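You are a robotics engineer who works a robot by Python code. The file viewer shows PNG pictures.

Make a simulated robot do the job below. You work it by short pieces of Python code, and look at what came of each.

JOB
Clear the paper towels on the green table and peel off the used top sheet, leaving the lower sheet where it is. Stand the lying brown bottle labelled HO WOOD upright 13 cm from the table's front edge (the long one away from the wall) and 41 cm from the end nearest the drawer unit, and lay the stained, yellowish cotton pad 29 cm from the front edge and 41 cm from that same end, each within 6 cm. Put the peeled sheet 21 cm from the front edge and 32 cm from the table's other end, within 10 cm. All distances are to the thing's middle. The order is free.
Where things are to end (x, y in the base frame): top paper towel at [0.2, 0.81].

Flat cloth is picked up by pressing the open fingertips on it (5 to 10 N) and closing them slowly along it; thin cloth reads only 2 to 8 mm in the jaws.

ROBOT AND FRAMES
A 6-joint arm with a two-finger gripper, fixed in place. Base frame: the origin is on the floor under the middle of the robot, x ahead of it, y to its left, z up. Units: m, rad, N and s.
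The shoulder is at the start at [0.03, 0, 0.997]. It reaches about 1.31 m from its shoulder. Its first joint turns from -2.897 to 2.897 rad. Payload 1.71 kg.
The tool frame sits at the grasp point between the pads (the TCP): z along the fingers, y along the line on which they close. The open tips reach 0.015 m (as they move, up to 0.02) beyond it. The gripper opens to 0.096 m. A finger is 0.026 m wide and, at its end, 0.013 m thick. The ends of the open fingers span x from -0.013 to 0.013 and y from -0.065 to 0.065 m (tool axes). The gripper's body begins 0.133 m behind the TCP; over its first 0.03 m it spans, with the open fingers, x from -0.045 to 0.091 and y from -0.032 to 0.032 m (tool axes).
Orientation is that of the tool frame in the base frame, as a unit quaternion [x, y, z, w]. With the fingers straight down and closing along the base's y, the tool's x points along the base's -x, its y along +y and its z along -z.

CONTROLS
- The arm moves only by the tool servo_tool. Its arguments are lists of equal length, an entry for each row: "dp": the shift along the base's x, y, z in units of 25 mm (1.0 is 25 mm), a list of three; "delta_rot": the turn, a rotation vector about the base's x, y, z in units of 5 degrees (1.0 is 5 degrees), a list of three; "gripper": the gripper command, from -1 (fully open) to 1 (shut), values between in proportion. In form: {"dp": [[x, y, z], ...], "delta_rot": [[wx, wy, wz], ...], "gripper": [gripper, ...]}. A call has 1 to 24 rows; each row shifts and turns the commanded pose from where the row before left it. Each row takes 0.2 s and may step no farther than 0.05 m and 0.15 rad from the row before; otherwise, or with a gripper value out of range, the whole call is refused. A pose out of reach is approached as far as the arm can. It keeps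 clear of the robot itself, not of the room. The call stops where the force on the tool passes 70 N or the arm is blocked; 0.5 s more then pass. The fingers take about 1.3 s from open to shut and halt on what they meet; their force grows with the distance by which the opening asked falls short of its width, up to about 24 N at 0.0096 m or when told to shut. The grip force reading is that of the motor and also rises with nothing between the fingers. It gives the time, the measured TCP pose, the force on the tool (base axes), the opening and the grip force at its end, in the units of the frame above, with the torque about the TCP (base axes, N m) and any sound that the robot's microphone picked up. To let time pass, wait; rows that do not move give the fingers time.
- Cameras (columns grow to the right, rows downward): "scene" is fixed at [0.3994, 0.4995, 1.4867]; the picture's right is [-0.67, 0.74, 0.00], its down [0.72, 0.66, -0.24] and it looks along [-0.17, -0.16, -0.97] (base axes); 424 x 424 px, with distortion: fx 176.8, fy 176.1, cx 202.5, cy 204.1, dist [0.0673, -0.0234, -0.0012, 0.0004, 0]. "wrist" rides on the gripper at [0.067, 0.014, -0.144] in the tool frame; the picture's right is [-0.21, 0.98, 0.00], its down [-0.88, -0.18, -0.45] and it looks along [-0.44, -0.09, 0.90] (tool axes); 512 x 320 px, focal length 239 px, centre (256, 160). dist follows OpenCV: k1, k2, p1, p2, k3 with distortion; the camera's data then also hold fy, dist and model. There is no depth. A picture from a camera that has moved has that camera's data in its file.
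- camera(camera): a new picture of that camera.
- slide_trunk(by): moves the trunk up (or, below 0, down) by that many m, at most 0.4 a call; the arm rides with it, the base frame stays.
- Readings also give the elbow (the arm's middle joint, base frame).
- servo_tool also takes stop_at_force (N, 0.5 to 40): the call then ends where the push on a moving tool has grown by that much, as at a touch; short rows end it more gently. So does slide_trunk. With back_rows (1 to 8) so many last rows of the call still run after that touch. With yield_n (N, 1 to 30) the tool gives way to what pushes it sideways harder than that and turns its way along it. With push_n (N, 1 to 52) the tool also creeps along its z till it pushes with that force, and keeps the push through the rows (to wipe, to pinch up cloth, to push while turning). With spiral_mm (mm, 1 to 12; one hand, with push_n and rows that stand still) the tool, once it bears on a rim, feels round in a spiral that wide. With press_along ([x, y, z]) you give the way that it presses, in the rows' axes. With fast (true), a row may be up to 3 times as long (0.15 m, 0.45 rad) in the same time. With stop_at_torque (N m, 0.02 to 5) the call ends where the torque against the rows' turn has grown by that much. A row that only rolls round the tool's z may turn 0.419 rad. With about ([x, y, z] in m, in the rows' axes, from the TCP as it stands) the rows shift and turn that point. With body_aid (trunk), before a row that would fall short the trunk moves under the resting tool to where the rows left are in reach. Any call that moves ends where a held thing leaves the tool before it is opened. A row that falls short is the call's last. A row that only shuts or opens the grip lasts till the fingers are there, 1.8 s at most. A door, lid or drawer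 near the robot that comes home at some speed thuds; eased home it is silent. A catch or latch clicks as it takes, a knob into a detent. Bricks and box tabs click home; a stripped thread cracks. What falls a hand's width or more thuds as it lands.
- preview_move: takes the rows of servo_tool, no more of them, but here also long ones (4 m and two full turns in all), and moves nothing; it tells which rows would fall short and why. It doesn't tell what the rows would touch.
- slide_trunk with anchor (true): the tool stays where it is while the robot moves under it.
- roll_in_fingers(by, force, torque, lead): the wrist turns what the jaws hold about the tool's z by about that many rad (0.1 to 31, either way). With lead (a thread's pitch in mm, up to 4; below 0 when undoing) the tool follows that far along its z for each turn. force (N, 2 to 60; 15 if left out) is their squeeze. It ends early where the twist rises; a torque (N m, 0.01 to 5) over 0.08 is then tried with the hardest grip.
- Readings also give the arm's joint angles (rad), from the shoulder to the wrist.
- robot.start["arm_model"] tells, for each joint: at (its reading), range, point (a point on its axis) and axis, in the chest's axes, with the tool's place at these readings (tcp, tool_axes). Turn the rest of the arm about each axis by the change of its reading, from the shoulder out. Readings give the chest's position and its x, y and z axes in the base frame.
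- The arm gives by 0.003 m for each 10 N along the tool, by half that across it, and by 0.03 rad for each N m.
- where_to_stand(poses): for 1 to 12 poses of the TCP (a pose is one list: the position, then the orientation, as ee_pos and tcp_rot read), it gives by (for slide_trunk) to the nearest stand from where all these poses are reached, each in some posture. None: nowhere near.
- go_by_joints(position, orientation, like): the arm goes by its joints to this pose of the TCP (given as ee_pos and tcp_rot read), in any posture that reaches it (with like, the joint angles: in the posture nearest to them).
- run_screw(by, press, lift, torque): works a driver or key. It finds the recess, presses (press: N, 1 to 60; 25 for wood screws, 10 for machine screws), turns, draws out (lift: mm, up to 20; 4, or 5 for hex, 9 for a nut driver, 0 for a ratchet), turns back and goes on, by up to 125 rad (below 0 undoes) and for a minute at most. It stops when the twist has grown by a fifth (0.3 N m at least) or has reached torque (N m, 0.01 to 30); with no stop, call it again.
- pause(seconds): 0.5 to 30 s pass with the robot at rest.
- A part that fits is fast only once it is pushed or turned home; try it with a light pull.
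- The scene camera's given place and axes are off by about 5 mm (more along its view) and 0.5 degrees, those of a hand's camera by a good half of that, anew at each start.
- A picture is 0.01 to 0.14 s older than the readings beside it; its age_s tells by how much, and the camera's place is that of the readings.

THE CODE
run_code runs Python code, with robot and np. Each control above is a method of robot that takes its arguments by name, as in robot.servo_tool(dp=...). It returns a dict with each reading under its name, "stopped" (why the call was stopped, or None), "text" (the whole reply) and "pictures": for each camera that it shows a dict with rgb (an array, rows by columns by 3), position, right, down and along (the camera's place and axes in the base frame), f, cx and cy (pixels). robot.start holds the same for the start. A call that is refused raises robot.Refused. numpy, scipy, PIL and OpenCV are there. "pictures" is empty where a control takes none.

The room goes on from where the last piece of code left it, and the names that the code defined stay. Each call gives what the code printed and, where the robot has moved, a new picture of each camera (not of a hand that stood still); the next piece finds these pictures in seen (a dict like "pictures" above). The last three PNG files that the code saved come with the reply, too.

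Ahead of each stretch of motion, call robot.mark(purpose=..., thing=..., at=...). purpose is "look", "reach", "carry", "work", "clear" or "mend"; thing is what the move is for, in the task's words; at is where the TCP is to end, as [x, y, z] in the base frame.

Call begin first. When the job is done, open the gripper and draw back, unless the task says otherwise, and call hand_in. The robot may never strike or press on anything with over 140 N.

Request:
begin()

```text
The code runs in /workdir/runs/start0.
clock: 0.0
ee_pos: [0.553, 0.0016, 1.0625]
tcp_rot: [0.0, 1.0, 0.0, -0.001]
contact_force: [-0.4, 0.4, 0.8]
ft_torque: [-0.03, 0.02, -0.03]
grip_width: 0.096
grasp_force: 0.1
joint angles: [-0.002, -0.051, 0.0, 1.953, 0.0, 1.557, 0.002]
elbow: [0.0062, 0.0005, 1.495]
trunk travel left (down, up): [-0.164, 0.226]
chest position: [0.0151, 0.0005, 0.9978]
chest axes: [[0.9999, 0.0004, -0.0156], [-0.0004, 1.0, 0.0], [0.0156, 0.0, 0.9999]]
at 0 s; pictures: scene, wrist
```

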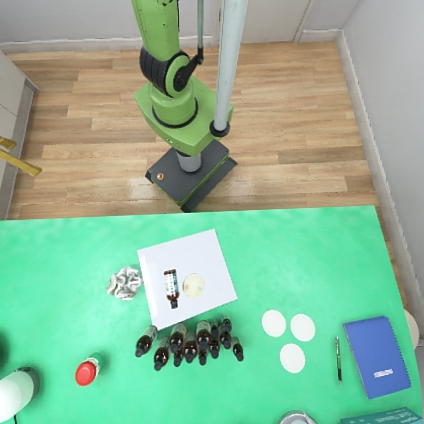

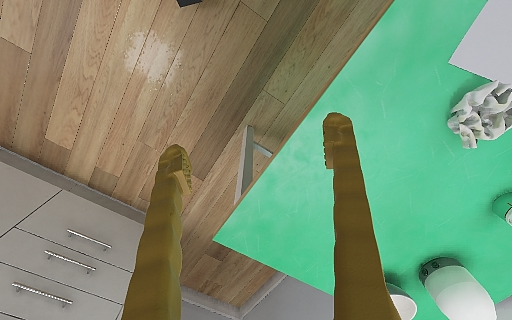

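```python
import cv2, json
from PIL import Image
s=robot.start
for k,v in s.items():
    if k!='pictures': print(k, v)
for c,p in s['pictures'].items():
    print(c,{k:v for k,v in p.items() if k!='rgb'})
sc=s['pictures']['scene']['rgb']
Image.fromarray(sc).resize((1272,1272),Image.LANCZOS).save('sc.png')
Image.fromarray(sc[215:385,100:270]).resize((1190,1190),Image.BICUBIC).save('sc_z.png')
Image.fromarray(s['pictures']['wrist']['rgb']).resize((1536,960),Image.LANCZOS).save('w.png')
```

```text
stopped None
text clock: 0.0
ee_pos: [0.553, 0.0016, 1.0625]
tcp_rot: [0.0, 1.0, 0.0, -0.001]
contact_force: [-0.4, 0.4, 0.8]
ft_torque: [-0.03, 0.02, -0.03]
grip_width: 0.096
grasp_force: 0.1
joint angles: [-0.002, -0.051, 0.0, 1.953, 0.0, 1.557, 0.002]
elbow: [0.0062, 0.0005, 1.495]
trunk travel left (down, up): [-0.164, 0.226]
chest position: [0.0151, 0.0005, 0.9978]
chest axes: [[0.9999, 0.0004, -0.0156], [-0.0004, 1.0, 0.0], [0.0156, 0.0, 0.9999]]
clock 0.0
ee_pos [0.553, 0.0016, 1.0625]
tcp_rot [0.0, 1.0, 0.0, -0.001]
contact_force [-0.4, 0.4, 0.8]
ft_torque [-0.03, 0.02, -0.03]
grip_width 0.096
grasp_force 0.1
joint angles [-0.002, -0.051, 0.0, 1.953, 0.0, 1.557, 0.002]
elbow [0.0062, 0.0005, 1.495]
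trunk travel left (down, up) [-0.164, 0.226]
chest position [0.0151, 0.0005, 0.9978]
chest axes [[0.9999, 0.0004, -0.0156], [-0.0004, 1.0, 0.0], [0.0156, 0.0, 0.9999]]
arm_model {'at': [-0.00157, -0.05131, 0.0, 1.95267, -0.00017, 1.55631, 0.00122], 'range': [[-2.86234, 2.86234], [-0.90757, 1.46608], [0.0, 0.0], [0.48869, 2.9147], [-2.86234, 2.86234], [-2.00713, 2.00713], [-3.00197, 3.00197]], 'point': [[0.0172, 0.0, -0.1774], [0.0144, 0.0, 0.0006], [0.0044, 0.0, 0.1501], [-0.019, -0.0001, 0.4987], [0.4113, 0.0006, 0.3337], [0.5113, 0.0008, 0.3353], [0.5132, 0.0008, 0.2703]], 'axis': [[0.0156, 0.0, -0.9999], [0.0, 0.0, 0.0], [0.0, 0.0, 0.0], [0.0, 0.0, 0.0], [0.9999, 0.0016, 0.0156], [-0.0016, 1.0, -0.0001], [0.0301, 0.0, -0.9996]], 'slides': [False, False, False, False, False, False, False], 'tcp': [0.5189, 0.0008, 0.0834], 'tool_axes': [[-0.9996, -0.0003, -0.0301], [-0.0003, 1.0, -0.0001], [0.0301, 0.0, -0.9996]]}
scene {'position': array([0.3994, 0.4995, 1.4867]), 'right': array([-0.6749,  0.7379,  0.    ]), 'down': array([ 0.717 ,  0.6558, -0.2362]), 'along': array([-0.1743, -0.1594, -0.9717]), 'f': 176.8, 'cx': 202.5, 'cy': 204.1, 'fy': 176.1, 'dist': array([ 0.0673, -0.0234, -0.0012,  0.0004,  0.    ]), 'model': 'radial', 'age_s': 0.025}
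wrist {'position': array([0.4863, 0.0157, 1.2087]), 'right': array([2.058e-01, 9.786e-01, 1.000e-04]), 'down': array([ 0.8767, -0.1844,  0.4443]), 'along': array([ 0.4348, -0.0914, -0.8958]), 'f': 239.0, 'cx': 256.0, 'cy': 160.0, 'age_s': 0.049}
at 0 s; pictures: sc.png, sc_z.png, w.png
```

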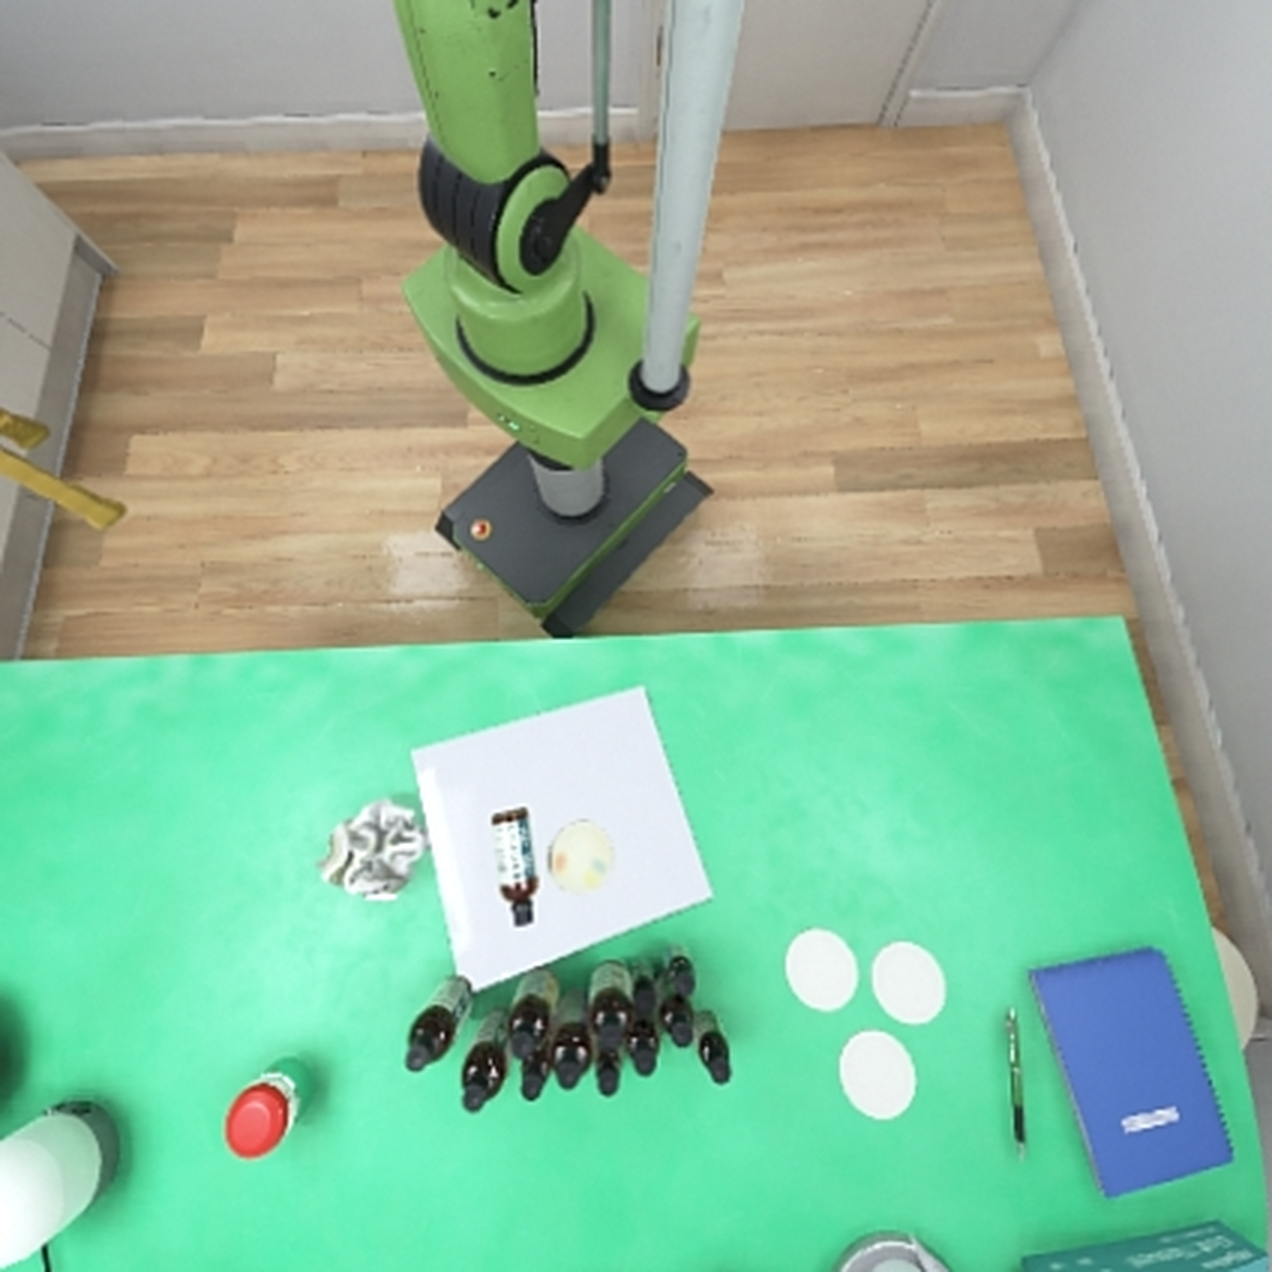

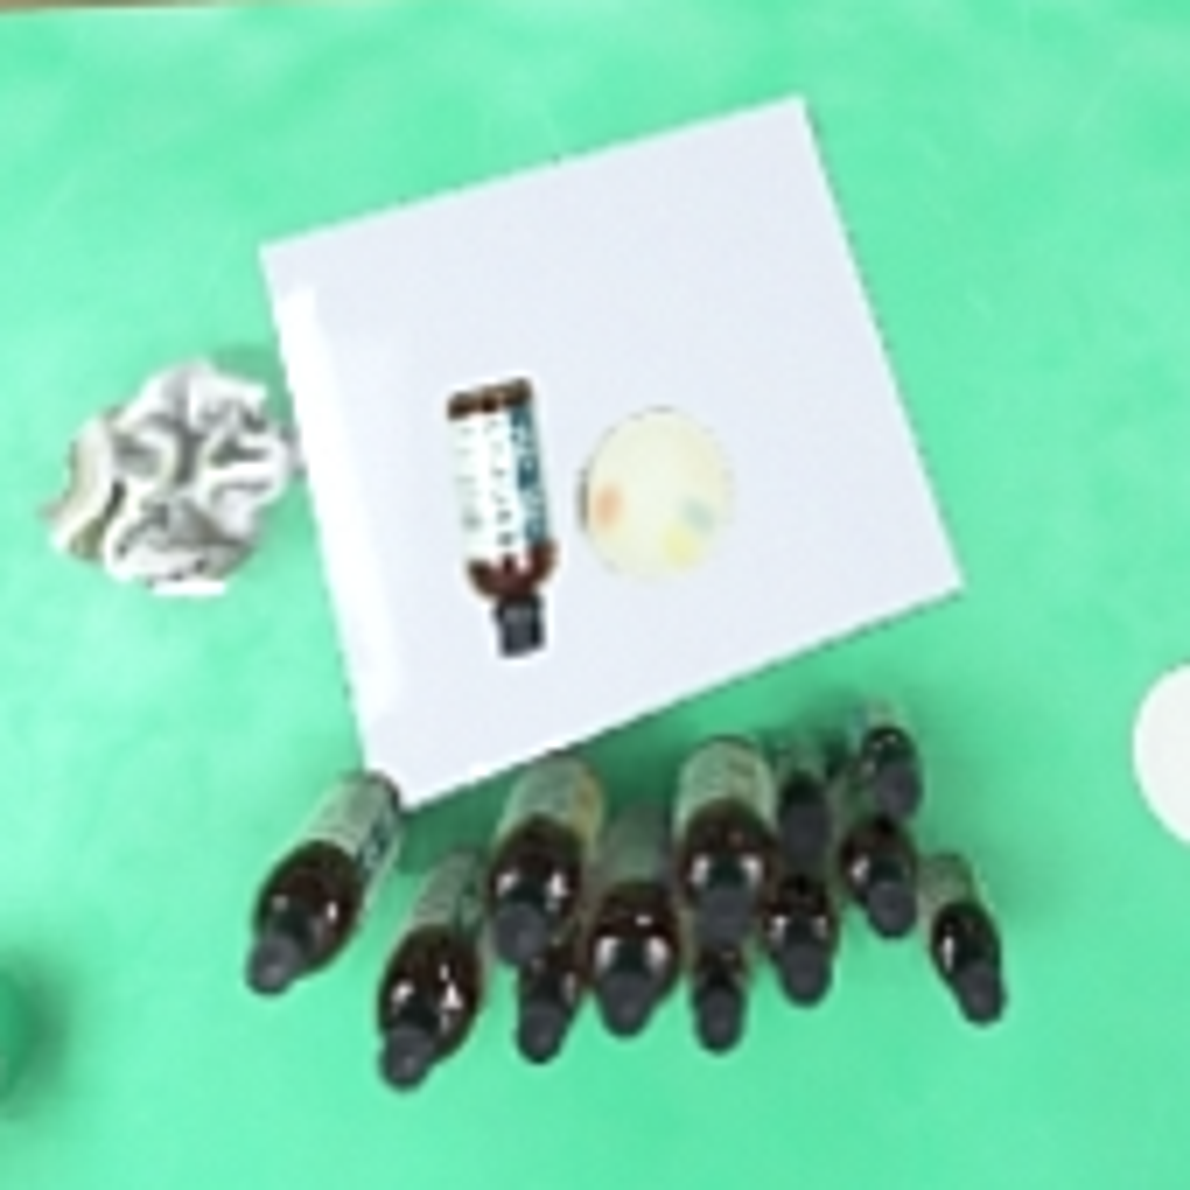

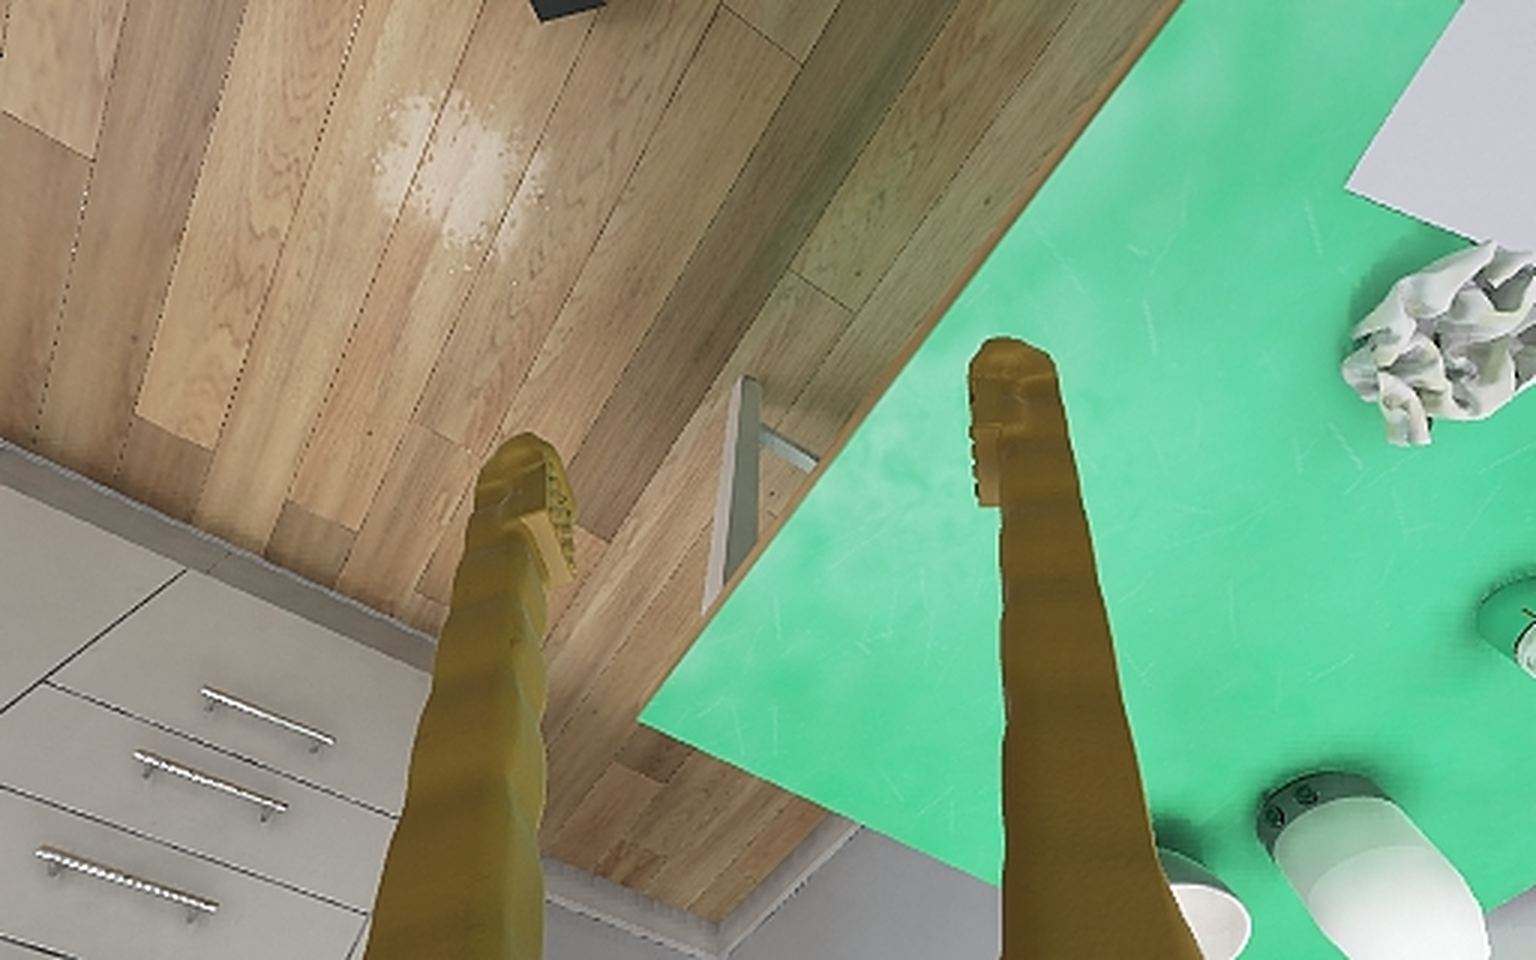

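```python
def ray(p,u,v):
    if 'dist' in p:
        K=np.array([[p['f'],0,p['cx']],[0,p.get('fy',p['f']),p['cy']],[0,0,1]])
        x,y=cv2.undistortPointsIter(np.array([[[u,v]]],float),K,np.array(p['dist'],float),None,None,(3,100,1e-9))[0,0]
    else:
        x=(u-p['cx'])/p['f']; y=(v-p['cy'])/p['f']
    d=np.array(p['along'])+x*np.array(p['right'])+y*np.array(p['down'])
    return np.array(p['position']),d/np.linalg.norm(d)
def onz(p,u,v,z):
    o,d=ray(p,u,v); return o+d*(z-o[2])/d[2]
def proj(p,X):
    q=np.array(X)-p['position']; c=np.array([q@p['right'],q@p['down'],q@p['along']])
    if 'dist' in p:
        K=np.array([[p['f'],0,p['cx']],[0,p.get('fy',p['f']),p['cy']],[0,0,1]])
        return cv2.projectPoints(c.reshape(1,1,3),np.zeros(3),np.zeros(3),K,np.array(p['dist'],float))[0].ravel()
    return np.array([p['cx']+p['f']*c[0]/c[2],p['cy']+p['f']*c[1]/c[2]])
def tri(rs):
    A=np.zeros((3,3));b=np.zeros(3)
    for o,d in rs:
        M=np.eye(3)-np.outer(d,d);A+=M;b+=M@o
    X=np.linalg.solve(A,b)
    return X,[np.linalg.norm(np.cross(X-o,d)) for o,d in rs]
S0=s['pictures']['scene'];W0=s['pictures']['wrist']
print(tri([ray(S0,100+260/7-.5,215+246/7-.5),ray(W0,1347/3-.5,187/3-.5)]))
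for z in [0.70,0.72,0.74,0.76,0.78,0.8]:
    print(z)
    a=onz(S0,0,660/3-.5,z);b=onz(S0,1124/3-.5,616/3-.5,z);m=onz(S0,560/3,638/3-.5,z)
    c=onz(W0,639/3-.5,718/3-.5,z);d=onz(W0,1185/3-.5,0,z);e=onz(W0,1000/3-.5,886/3-.5,z)
    t=(b-a)/np.linalg.norm(b-a);n=np.array([t[1],-t[0],0])
    print(a.round(3),b.round(3),c.round(3),d.round(3),e.round(3),t.round(3),[(x-a)@n for x in (m,c,d)],(b-c)@t, (b-0.32*t+0.21*n).round(3))
```

```text
(array([0.57811315, 0.31992488, 0.78328779]), [np.float64(0.0029911198265261557), np.float64(0.0029911198265259726)])
0.7
[ 0.896 -0.224  0.7  ] [-0.247  0.929  0.7  ] [ 0.952 -0.209  0.7  ] [0.472 0.271 0.7  ] [1.271 0.11  0.7  ] [-0.704  0.71   0.   ] [np.float64(0.00040613902215459947), np.float64(0.05091134872128066), np.float64(0.04765616233263804)] 1.6526702094897054 [0.127 0.85  0.7  ]
0.72
[ 0.883 -0.205  0.72 ] [-0.231  0.918  0.72 ] [ 0.934 -0.2    0.72 ] [0.473 0.261 0.72 ] [1.24  0.106 0.72 ] [-0.704  0.71   0.   ] [np.float64(0.00039581389130021176), np.float64(0.04012184995895667), np.float64(0.03699464416353765)] 1.6141736311396806 [0.144 0.839 0.72 ]
0.74
[ 0.871 -0.187  0.74 ] [-0.214  0.907  0.74 ] [ 0.916 -0.191  0.74 ] [0.473 0.251 0.74 ] [1.21  0.102 0.74 ] [-0.704  0.71   0.   ] [np.float64(0.0003854887604460133), np.float64(0.029332351196632696), np.float64(0.026333125994437323)] 1.5756770527896558 [0.16  0.828 0.74 ]
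0.76
[ 0.858 -0.169  0.76 ] [-0.198  0.897  0.76 ] [ 0.897 -0.182  0.76 ] [0.474 0.241 0.76 ] [1.179 0.099 0.76 ] [-0.704  0.71   0.   ] [np.float64(0.0003751636295916056), np.float64(0.018542852434308543), np.float64(0.015671607825336848)] 1.537180474439631 [0.177 0.817 0.76 ]
0.78
[ 0.845 -0.15   0.78 ] [-0.181  0.886  0.78 ] [ 0.879 -0.173  0.78 ] [0.474 0.231 0.78 ] [1.148 0.095 0.78 ] [-0.704  0.71   0.   ] [np.float64(0.000364838498737349), np.float64(0.007753353671984567), np.float64(0.005010089656236472)] 1.4986838960896058 [0.193 0.806 0.78 ]
0.8
[ 0.833 -0.132  0.8  ] [-0.165  0.875  0.8  ] [ 0.861 -0.164  0.8  ] [0.475 0.221 0.8  ] [1.117 0.091 0.8  ] [-0.704  0.71   0.   ] [np.float64(0.0003545133678829449), np.float64(-0.0030361450903395094), np.float64(-0.005651428512864025)] 1.460187317739581 [0.209 0.795 0.8  ]
at 0 s; pictures: none, as the robot has not moved
```

```python
ZT=0.787
ims=[robot.camera(camera='scene')['pictures']['scene']['rgb'].astype(float) for i in range(6)]
print([np.abs(i-ims[0]).mean() for i in ims])
Sm=dict(S0);Sm['rgb']=np.mean(ims,0).astype(np.uint8)
T=np.array([-0.704,0.710,0]);T/=np.linalg.norm(T);N=np.array([T[1],-T[0],0]);Z=np.array([0,0,1.])
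C0=onz(W0,639/3-.5,718/3-.5,ZT);C1=onz(S0,1124/3-.5,616/3-.5,ZT)
print(C0,C1)
def tn(X): return np.array([(X-C0)@T,(X-C0)@N,X[2]])
def xyz(t,n,z): 
    X=C0+t*T+n*N;X[2]=z;return X
def projN(p,X):
    q=X-p['position']; c=np.stack([q@p['right'],q@p['down'],q@p['along']],-1)
    x=c[...,0]/c[...,2];y=c[...,1]/c[...,2]
    if 'dist' in p:
        k1,k2,p1,p2,k3=p['dist'];r2=x*x+y*y;f=1+k1*r2+k2*r2*r2+k3*r2**3
        x,y=x*f+2*p1*x*y+p2*(r2+2*x*x),y*f+p1*(r2+2*y*y)+2*p2*x*y
    u=p['cx']+p['f']*x;v=p['cy']+p.get('fy',p['f'])*y
    u[c[...,2]<=0]=-100
    return u.astype(np.float32),v.astype(np.float32)
def topdown(p,t0,t1,n0,n1,z,res,name,grid=0.05,marks=()):
    tt,nn=np.meshgrid(np.arange(t0,t1,res),np.arange(n0,n1,res))
    X=C0[None,None]+tt[...,None]*T+nn[...,None]*N;X[...,2]=z
    u,v=projN(p,X);im=cv2.remap(p['rgb'],u,v,cv2.INTER_CUBIC).copy()
    ov=im.copy()
    for g in np.arange(np.ceil(t0/grid)*grid,t1,grid):
        x=int(round((g-t0)/res));cv2.line(ov,(x,0),(x,im.shape[0]),(0,0,0),1);cv2.putText(im,'%.2f'%g,(x+2,12),0,0.4,(255,0,0),1)
    for g in np.arange(np.ceil(n0/grid)*grid,n1,grid):
        y=int(round((g-n0)/res));cv2.line(ov,(0,y),(im.shape[1],y),(0,0,0),1);cv2.putText(im,'%.2f'%g,(2,y-2),0,0.4,(255,0,0),1)
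    im=cv2.addWeighted(im,.8,ov,.2,0)
    for m in marks:
        cv2.drawMarker(im,(int((m[0]-t0)/res),int((m[1]-n0)/res)),(255,0,0),0,14,2)
    Image.fromarray(im).save(name);return im
sheetT=tn(np.array([0.2,0.81,ZT]));print(sheetT,tn(C1))
topdown(Sm,0,1.6,-0.1,0.8,ZT,0.001,'td.png',0.1,[(0.41,0.13),(0.41,0.29),sheetT]);
topdown(Sm,0.42,0.92,0.05,0.5,ZT,0.0004,'td2.png',0.02);
```

```text
[np.float64(0.0), np.float64(0.8471690696570547), np.float64(0.8487321259048297), np.float64(0.8472358193900558), np.float64(0.8483464607808235), np.float64(0.8498631630473478)]
[ 0.87268429 -0.17021915  0.787     ] [-0.17572169  0.88178357  0.787     ]
[1.16969145 0.21249862 0.787     ] [ 1.48521066 -0.00375886  0.787     ]
at 0 s; pictures: td.png, td2.png
```

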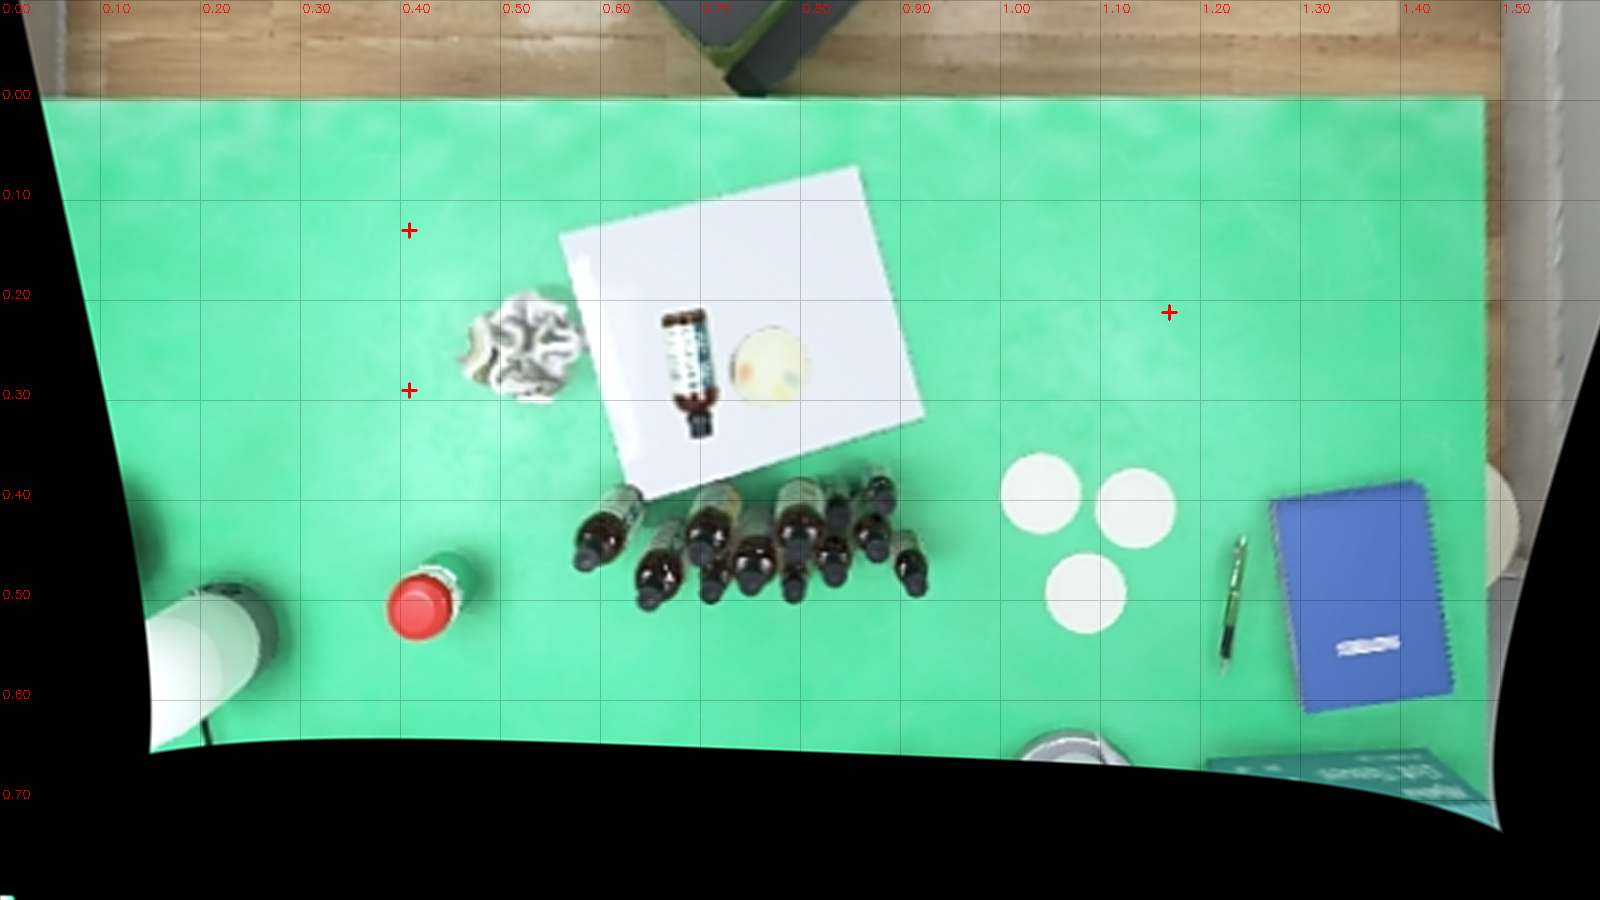

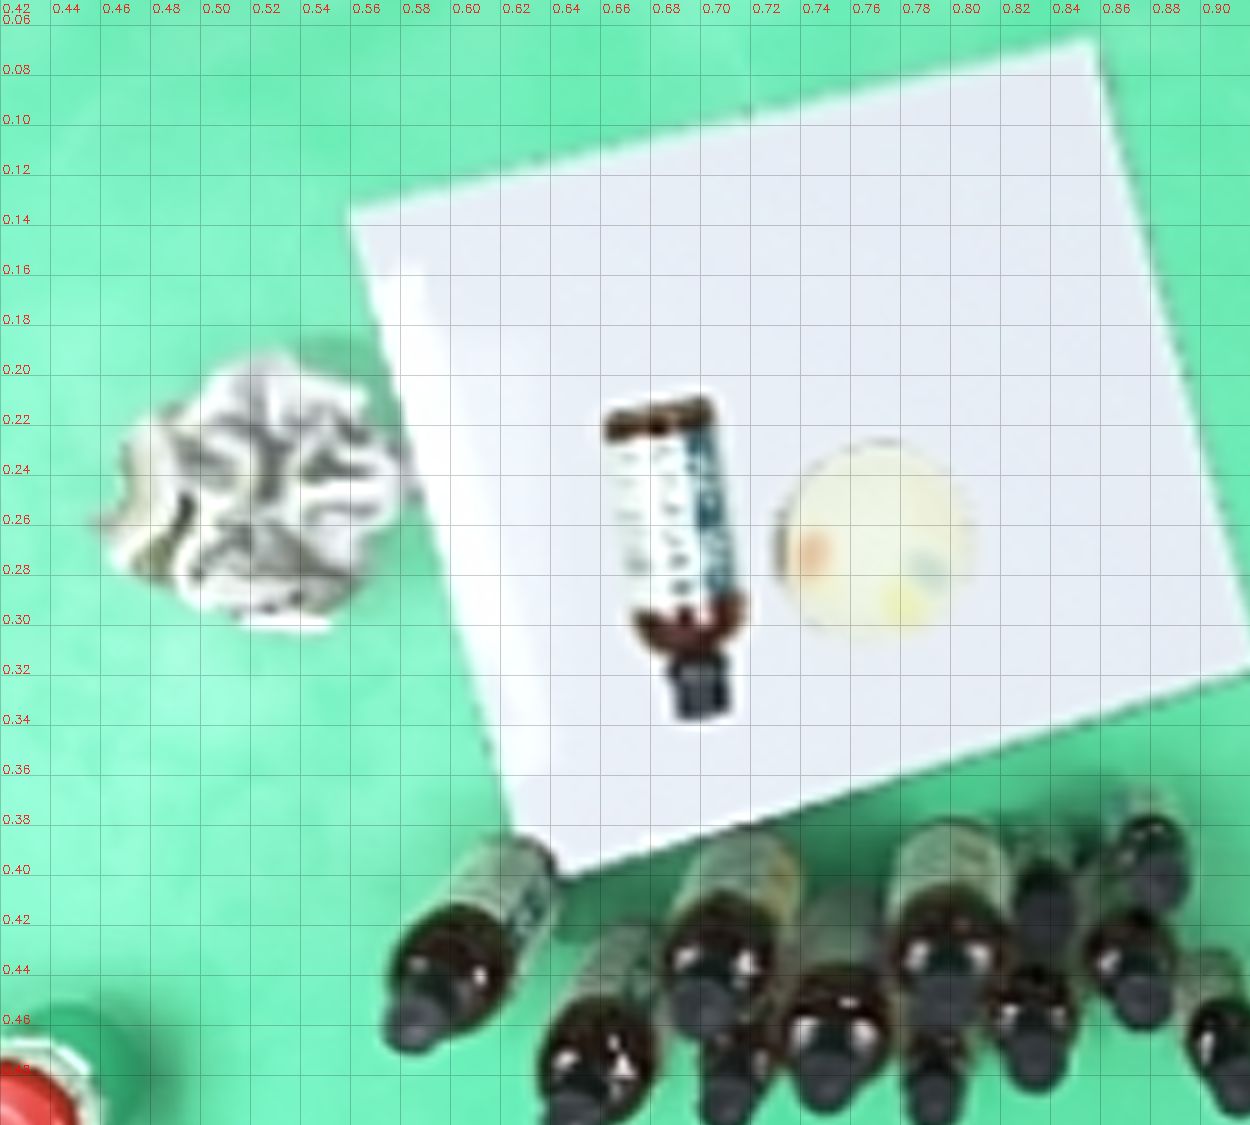

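```python
ims+= [robot.camera(camera='scene')['pictures']['scene']['rgb'].astype(float) for i in range(14)]
M=np.mean(ims,0)
E=dict(S0);E['rgb']=np.clip((M-np.array([218,222,232]))*9,0,255).astype(np.uint8)
print(M[255,190],M[290,150])
topdown(E,0.5,0.96,0.04,0.44,ZT,0.0004,'td2.png',0.05);
w=[robot.camera(camera='wrist')['pictures']['wrist']['rgb'].astype(float) for i in range(4)]
Image.fromarray(np.mean(w,0).astype(np.uint8)[0:160,400:512]).resize((896,1280),Image.BICUBIC).save('w.png')
```

```text
[231.5  238.65 246.45] [253.9  254.9  254.95]
at 0 s; pictures: td2.png, w.png
```

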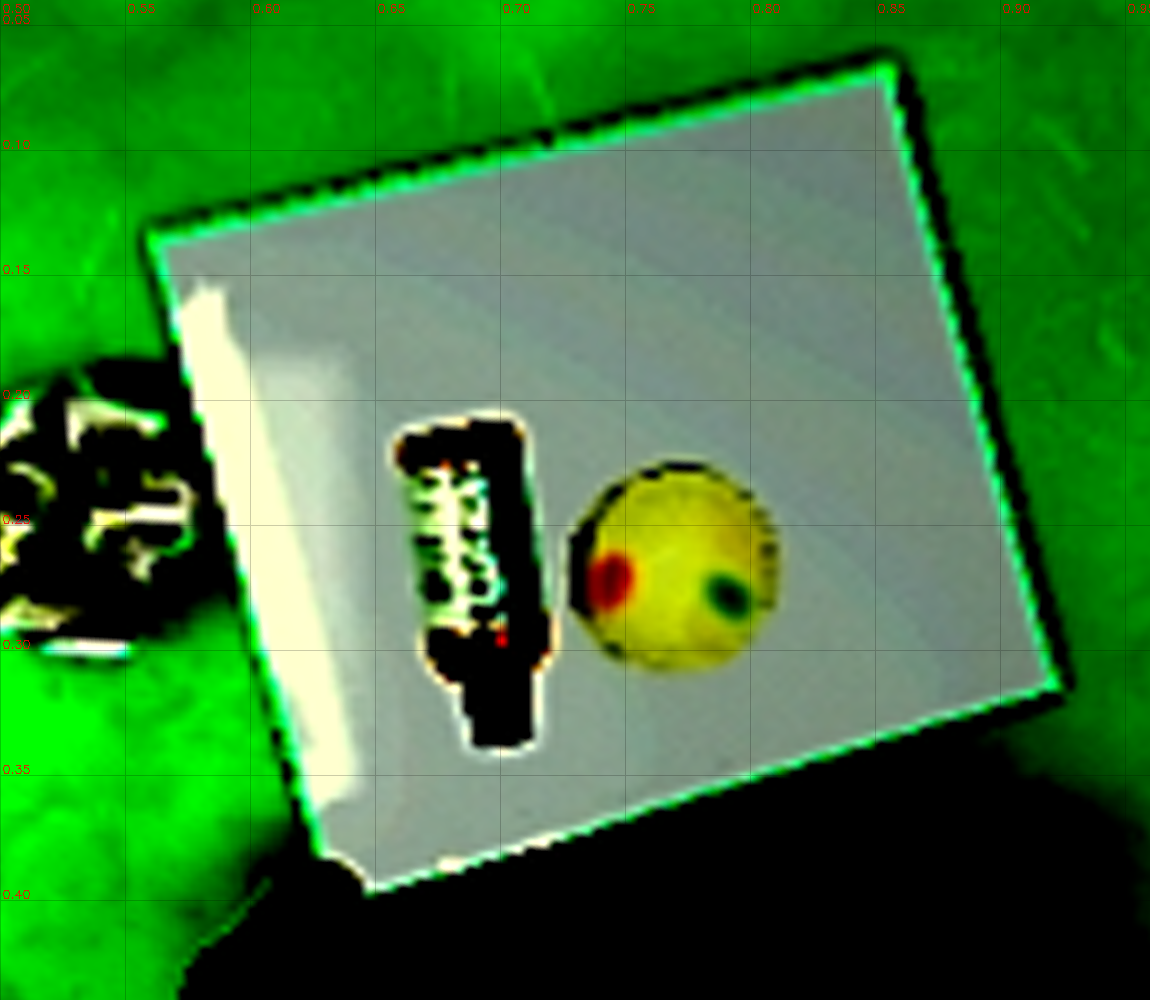

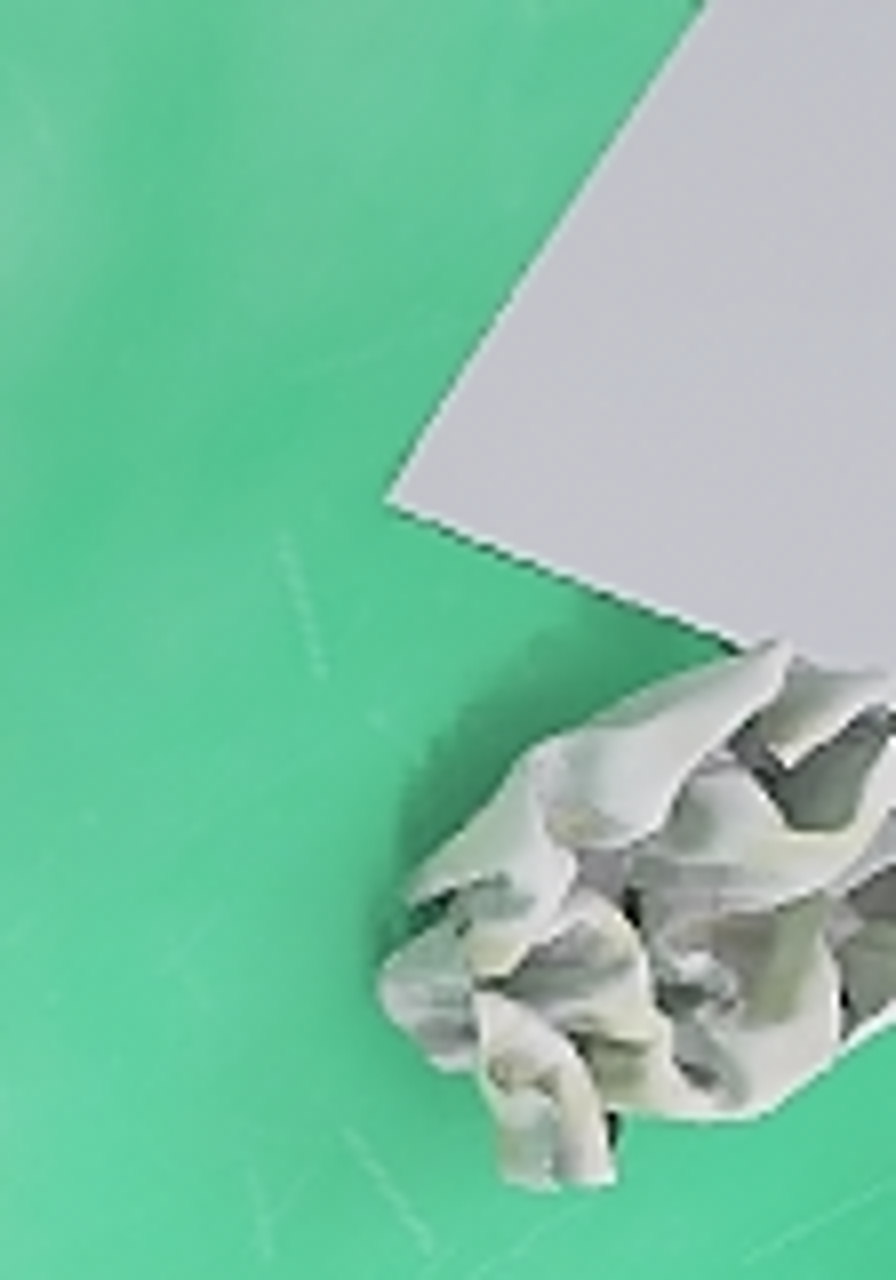

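```python
from scipy.spatial.transform import Rotation as R, Slerp
from scipy.interpolate import PchipInterpolator, CubicSpline
last=robot.start
def pose(): return np.array(last['ee_pos']),R.from_quat(last['tcp_rot'])
def G(w): return float(np.clip(1-w/0.048,-1,1))
def ori(az,pitch):
    # az: heading of tool's -x when pointing down (deg); pitch: lean of fingers from straight down toward that heading (deg)
    return R.from_euler('z',az,degrees=True)*R.from_euler('y',-pitch,degrees=True)*R.from_quat([0,1,0,0])
def plan(wps,g0=None,g1=None,v=0.04,w=0.12,start=None,ease=True,nmin=2):
    p0,r0=start or pose()
    P=[p0]+[np.array(a,float) for a,b in wps];Rs=[r0]
    for a,b in wps: Rs.append(b if b is not None else Rs[-1])
    d=[0]+[max(np.linalg.norm(P[i+1]-P[i])/v,(Rs[i+1]*Rs[i].inv()).magnitude()/w,1e-3) for i in range(len(wps))]
    u=np.cumsum(d);f=PchipInterpolator(u,np.array(P));sl=Slerp(u,R.concatenate(Rs))
    n=max(nmin,int(np.ceil(u[-1]))+(2 if ease else 0))
    while True:
        wt=np.ones(n)
        if ease: wt=np.minimum(1,np.minimum(np.arange(1,n+1),np.arange(n,0,-1))/3)
        uu=np.clip(np.r_[0,np.cumsum(wt)]/wt.sum()*u[-1],0,u[-1])
        pp=f(uu);rr=sl(uu)
        dp=np.diff(pp,axis=0);dr=np.array([(rr[i+1]*rr[i].inv()).as_rotvec() for i in range(n)])
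        if np.linalg.norm(dp,axis=1).max()<0.0495 and np.linalg.norm(dr,axis=1).max()<0.148: break
        n+=1
    if g1 is None: g1=g0
    gs=[float(x) for x in np.interp(np.arange(1,n+1),[0,max(1,n*0.6)],[g0,g1])]
    return dict(dp=(dp/0.025).tolist(),delta_rot=(dr/np.radians(5)).tolist(),gripper=gs)
def show(r):
    p=np.array(r['ee_pos'])
    print('stopped',r['stopped'],'t',r['clock'],'pos',p,'tn',tn(p).round(4),'F',r['contact_force'],'M',r['ft_torque'],'w',r['grip_width'],'gf',r['grasp_force'],'q',r['joint angles'])
def run(rows,**k):
    global last
    n=len(rows['dp'])
    for i in range(0,n,24):
        last=robot.servo_tool(**{a:b[i:i+24] for a,b in rows.items()},**k)
        if last['stopped']: break
    show(last);return last
zb=ZT+0.023
bb=onz(Sm,100+489/7-.5,215+388/7-.5,zb);bc=onz(Sm,100+522/7-.5,215+655/7-.5,zb)
A=(bc-bb);print(bb,bc,np.linalg.norm(A));A/=np.linalg.norm(A);azb=np.degrees(np.arctan2(A[1],A[0]));print(azb)
gp=bb+0.062*A
Rg=ori(azb,-21);print(Rg.as_matrix().round(2))
pre=gp-0.13*Rg.as_matrix()[:,2]
rows=plan([(pre,Rg)],-1,G(0.068));print(len(rows['dp']),pre)
print(robot.preview_move(**rows)['text'])
def prev(wps):
    p,r=pose();dp=[];dr=[]
    for a,b in wps:
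        dp.append(((a-p)/0.025).tolist());dr.append(((b*r.inv()).as_rotvec()/np.radians(5)).tolist());p,r=a,b
    print(robot.preview_move(dp=dp,delta_rot=dr,gripper=[0]*len(dp))['text'])
BT=xyz(0.41,0.13,ZT+0.062);print(BT)
prev([(pre,Rg),(gp,Rg),(gp+[0,0,.12],Rg),(BT+[0,0,.1],ori(20,69)),(BT,ori(20,69))])
prev([(pre,Rg),(gp,ori(azb,-30))])
```

```text
[0.53777927 0.46529692 0.81      ] [0.61162561 0.56306066 0.81      ] 0.12251951020004409
52.93423747437931
[[-0.56 -0.8  -0.22]
 [-0.74  0.6  -0.29]
 [ 0.36 -0.   -0.93]]
17 [0.60322856 0.55194396 0.93136546]
every row is in reach
[0.6763164  0.21245519 0.849     ]
would fall short: row 5 (row 5: joint 3 at its end (1 is at the shoulder); short by 0.046 m and 0.0 rad; the last pose is in reach with the trunk moved by -0.05 m; with body_aid the robot looks for a place from which the rows are in reach)
would fall short: row 2 (row 2: joint 5 at its end (1 is at the shoulder); short by 0.032 m and 0.07 rad; no clear posture reaches the last pose from here; it does with the tool turned by [0.244, 0.017, -0.087] rad about the base axes; with body_aid the robot looks for a place from which the rows are in reach)
at 0 s; pictures: scene, wrist
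```

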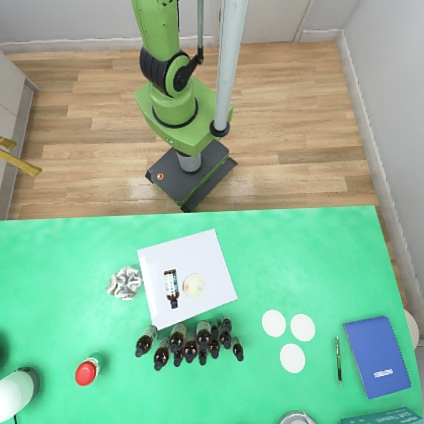

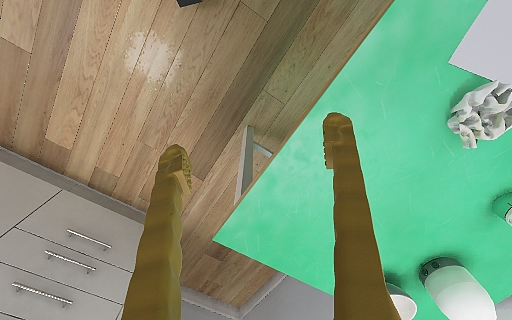

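```python
def P7(p,r): return list(map(float,p))+r.as_quat().tolist()
Rp=ori(20,69)
back=BT-0.09*Rp.as_matrix()[:,2]
poses=[P7(pre,Rg),P7(gp,Rg),P7(BT-[0,0,.01],Rp),P7(back,Rp),P7(xyz(.77,.265,ZT+.01),ori(45,0)),P7(xyz(.41,.29,ZT+.01),ori(30,0)),P7(xyz(.7,.24,ZT+.35),ori(45,0)),P7(xyz(1.17,.21,ZT+.02),ori(70,0)),P7(xyz(.85,.1,ZT+.01),ori(50,0))]
print(robot.where_to_stand(poses=poses)['text'])
for p in poses: print(robot.where_to_stand(poses=[p])['text'])
```

```text
by: -0.1
by: 0.1
by: 0.0
by: -0.1
by: -0.1
by: 0.0
by: 0.0
by: 0.0
by: 0.0
by: 0.0
at 0 s; pictures: scene, wrist
```

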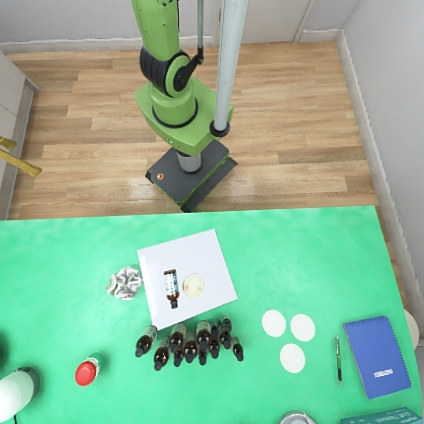

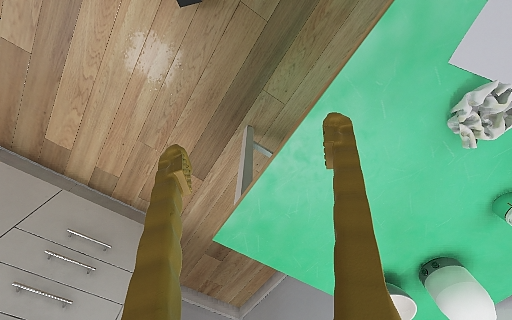

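```python
robot.mark(purpose='reach',thing='brown bottle labelled HO WOOD',at=gp.tolist())
last=robot.slide_trunk(by=-0.1);show(last)
Rg=ori(azb,-20);pre=gp-0.12*Rg.as_matrix()[:,2]
mid=(pose()[0]+pre)/2;mid[2]=0.96
rows=plan([(mid,ori(azb/2,-10)),(pre,Rg)],-1,G(0.068))
t=robot.preview_move(**rows)['text'];print(t)
if 'every row' in t: run(rows)
```

```text
stopped None t 1.8 pos [0.552  0.0025 0.9622] tn [ 0.3484 -0.1061  0.9622] F [0.2, -0.4, 0.2] M [0.01, -0.03, 0.02] w 0.096 gf 0.0 q [-0.002, -0.049, 0.0, 1.953, 0.0, 1.557, 0.002]
every row is in reach
stopped None t 5.5 pos [0.6005 0.5481 0.9224] tn [0.7017 0.3125 0.9224] F [-0.7, -0.7, 0.7] M [0.03, 0.06, -0.03] w 0.0667 gf 0.1 q [-0.796, 0.684, 0.0, 1.819, -0.056, 1.906, -0.133]
at 5 s; pictures: scene, wrist
```

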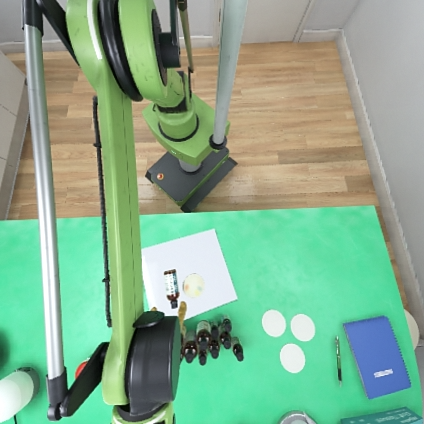

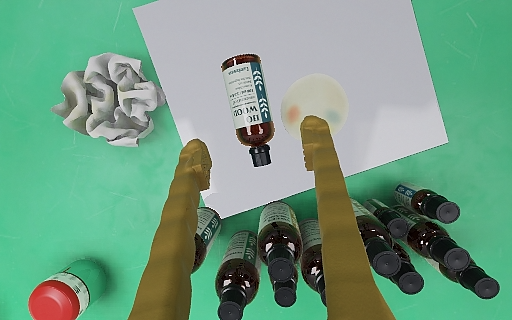

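```python
def grab(c,n=6):
    ps=[robot.camera(camera=c)['pictures'][c] for i in range(n)]
    p=dict(ps[-1]);p['m']=np.mean([q['rgb'].astype(float) for q in ps],0);p['rgb']=p['m'].round().astype(np.uint8);return p
W1=grab('wrist',12)
print({k:v for k,v in W1.items() if k not in('rgb','m')})
Image.fromarray(W1['rgb'][0:240,120:460]).resize((1700,1200),Image.BICUBIC).save('w.png')
print(W1['m'][30,330])
E=dict(W1);E['rgb']=np.clip((W1['m']-W1['m'][30,330])*10+110,0,255).astype(np.uint8)
topdown(E,0.5,0.96,0.04,0.44,ZT,0.0004,'td2.png',0.05);
topdown(W1,0.6,0.85,0.17,0.37,zb,0.0002,'td.png',0.02,[tn(gp),tn(bb),tn(bc)]);
```

```text
{'position': array([0.5809, 0.5444, 1.0824]), 'right': array([-0.6612,  0.7469, -0.0692]), 'down': array([0.7381, 0.6643, 0.1173]), 'along': array([ 0.1335,  0.0265, -0.9907]), 'f': 239.0, 'cx': 256.0, 'cy': 160.0, 'age_s': 0.037}
[193.75       194.25       201.33333333]
at 5 s; pictures: w.png, td2.png, td.png
```

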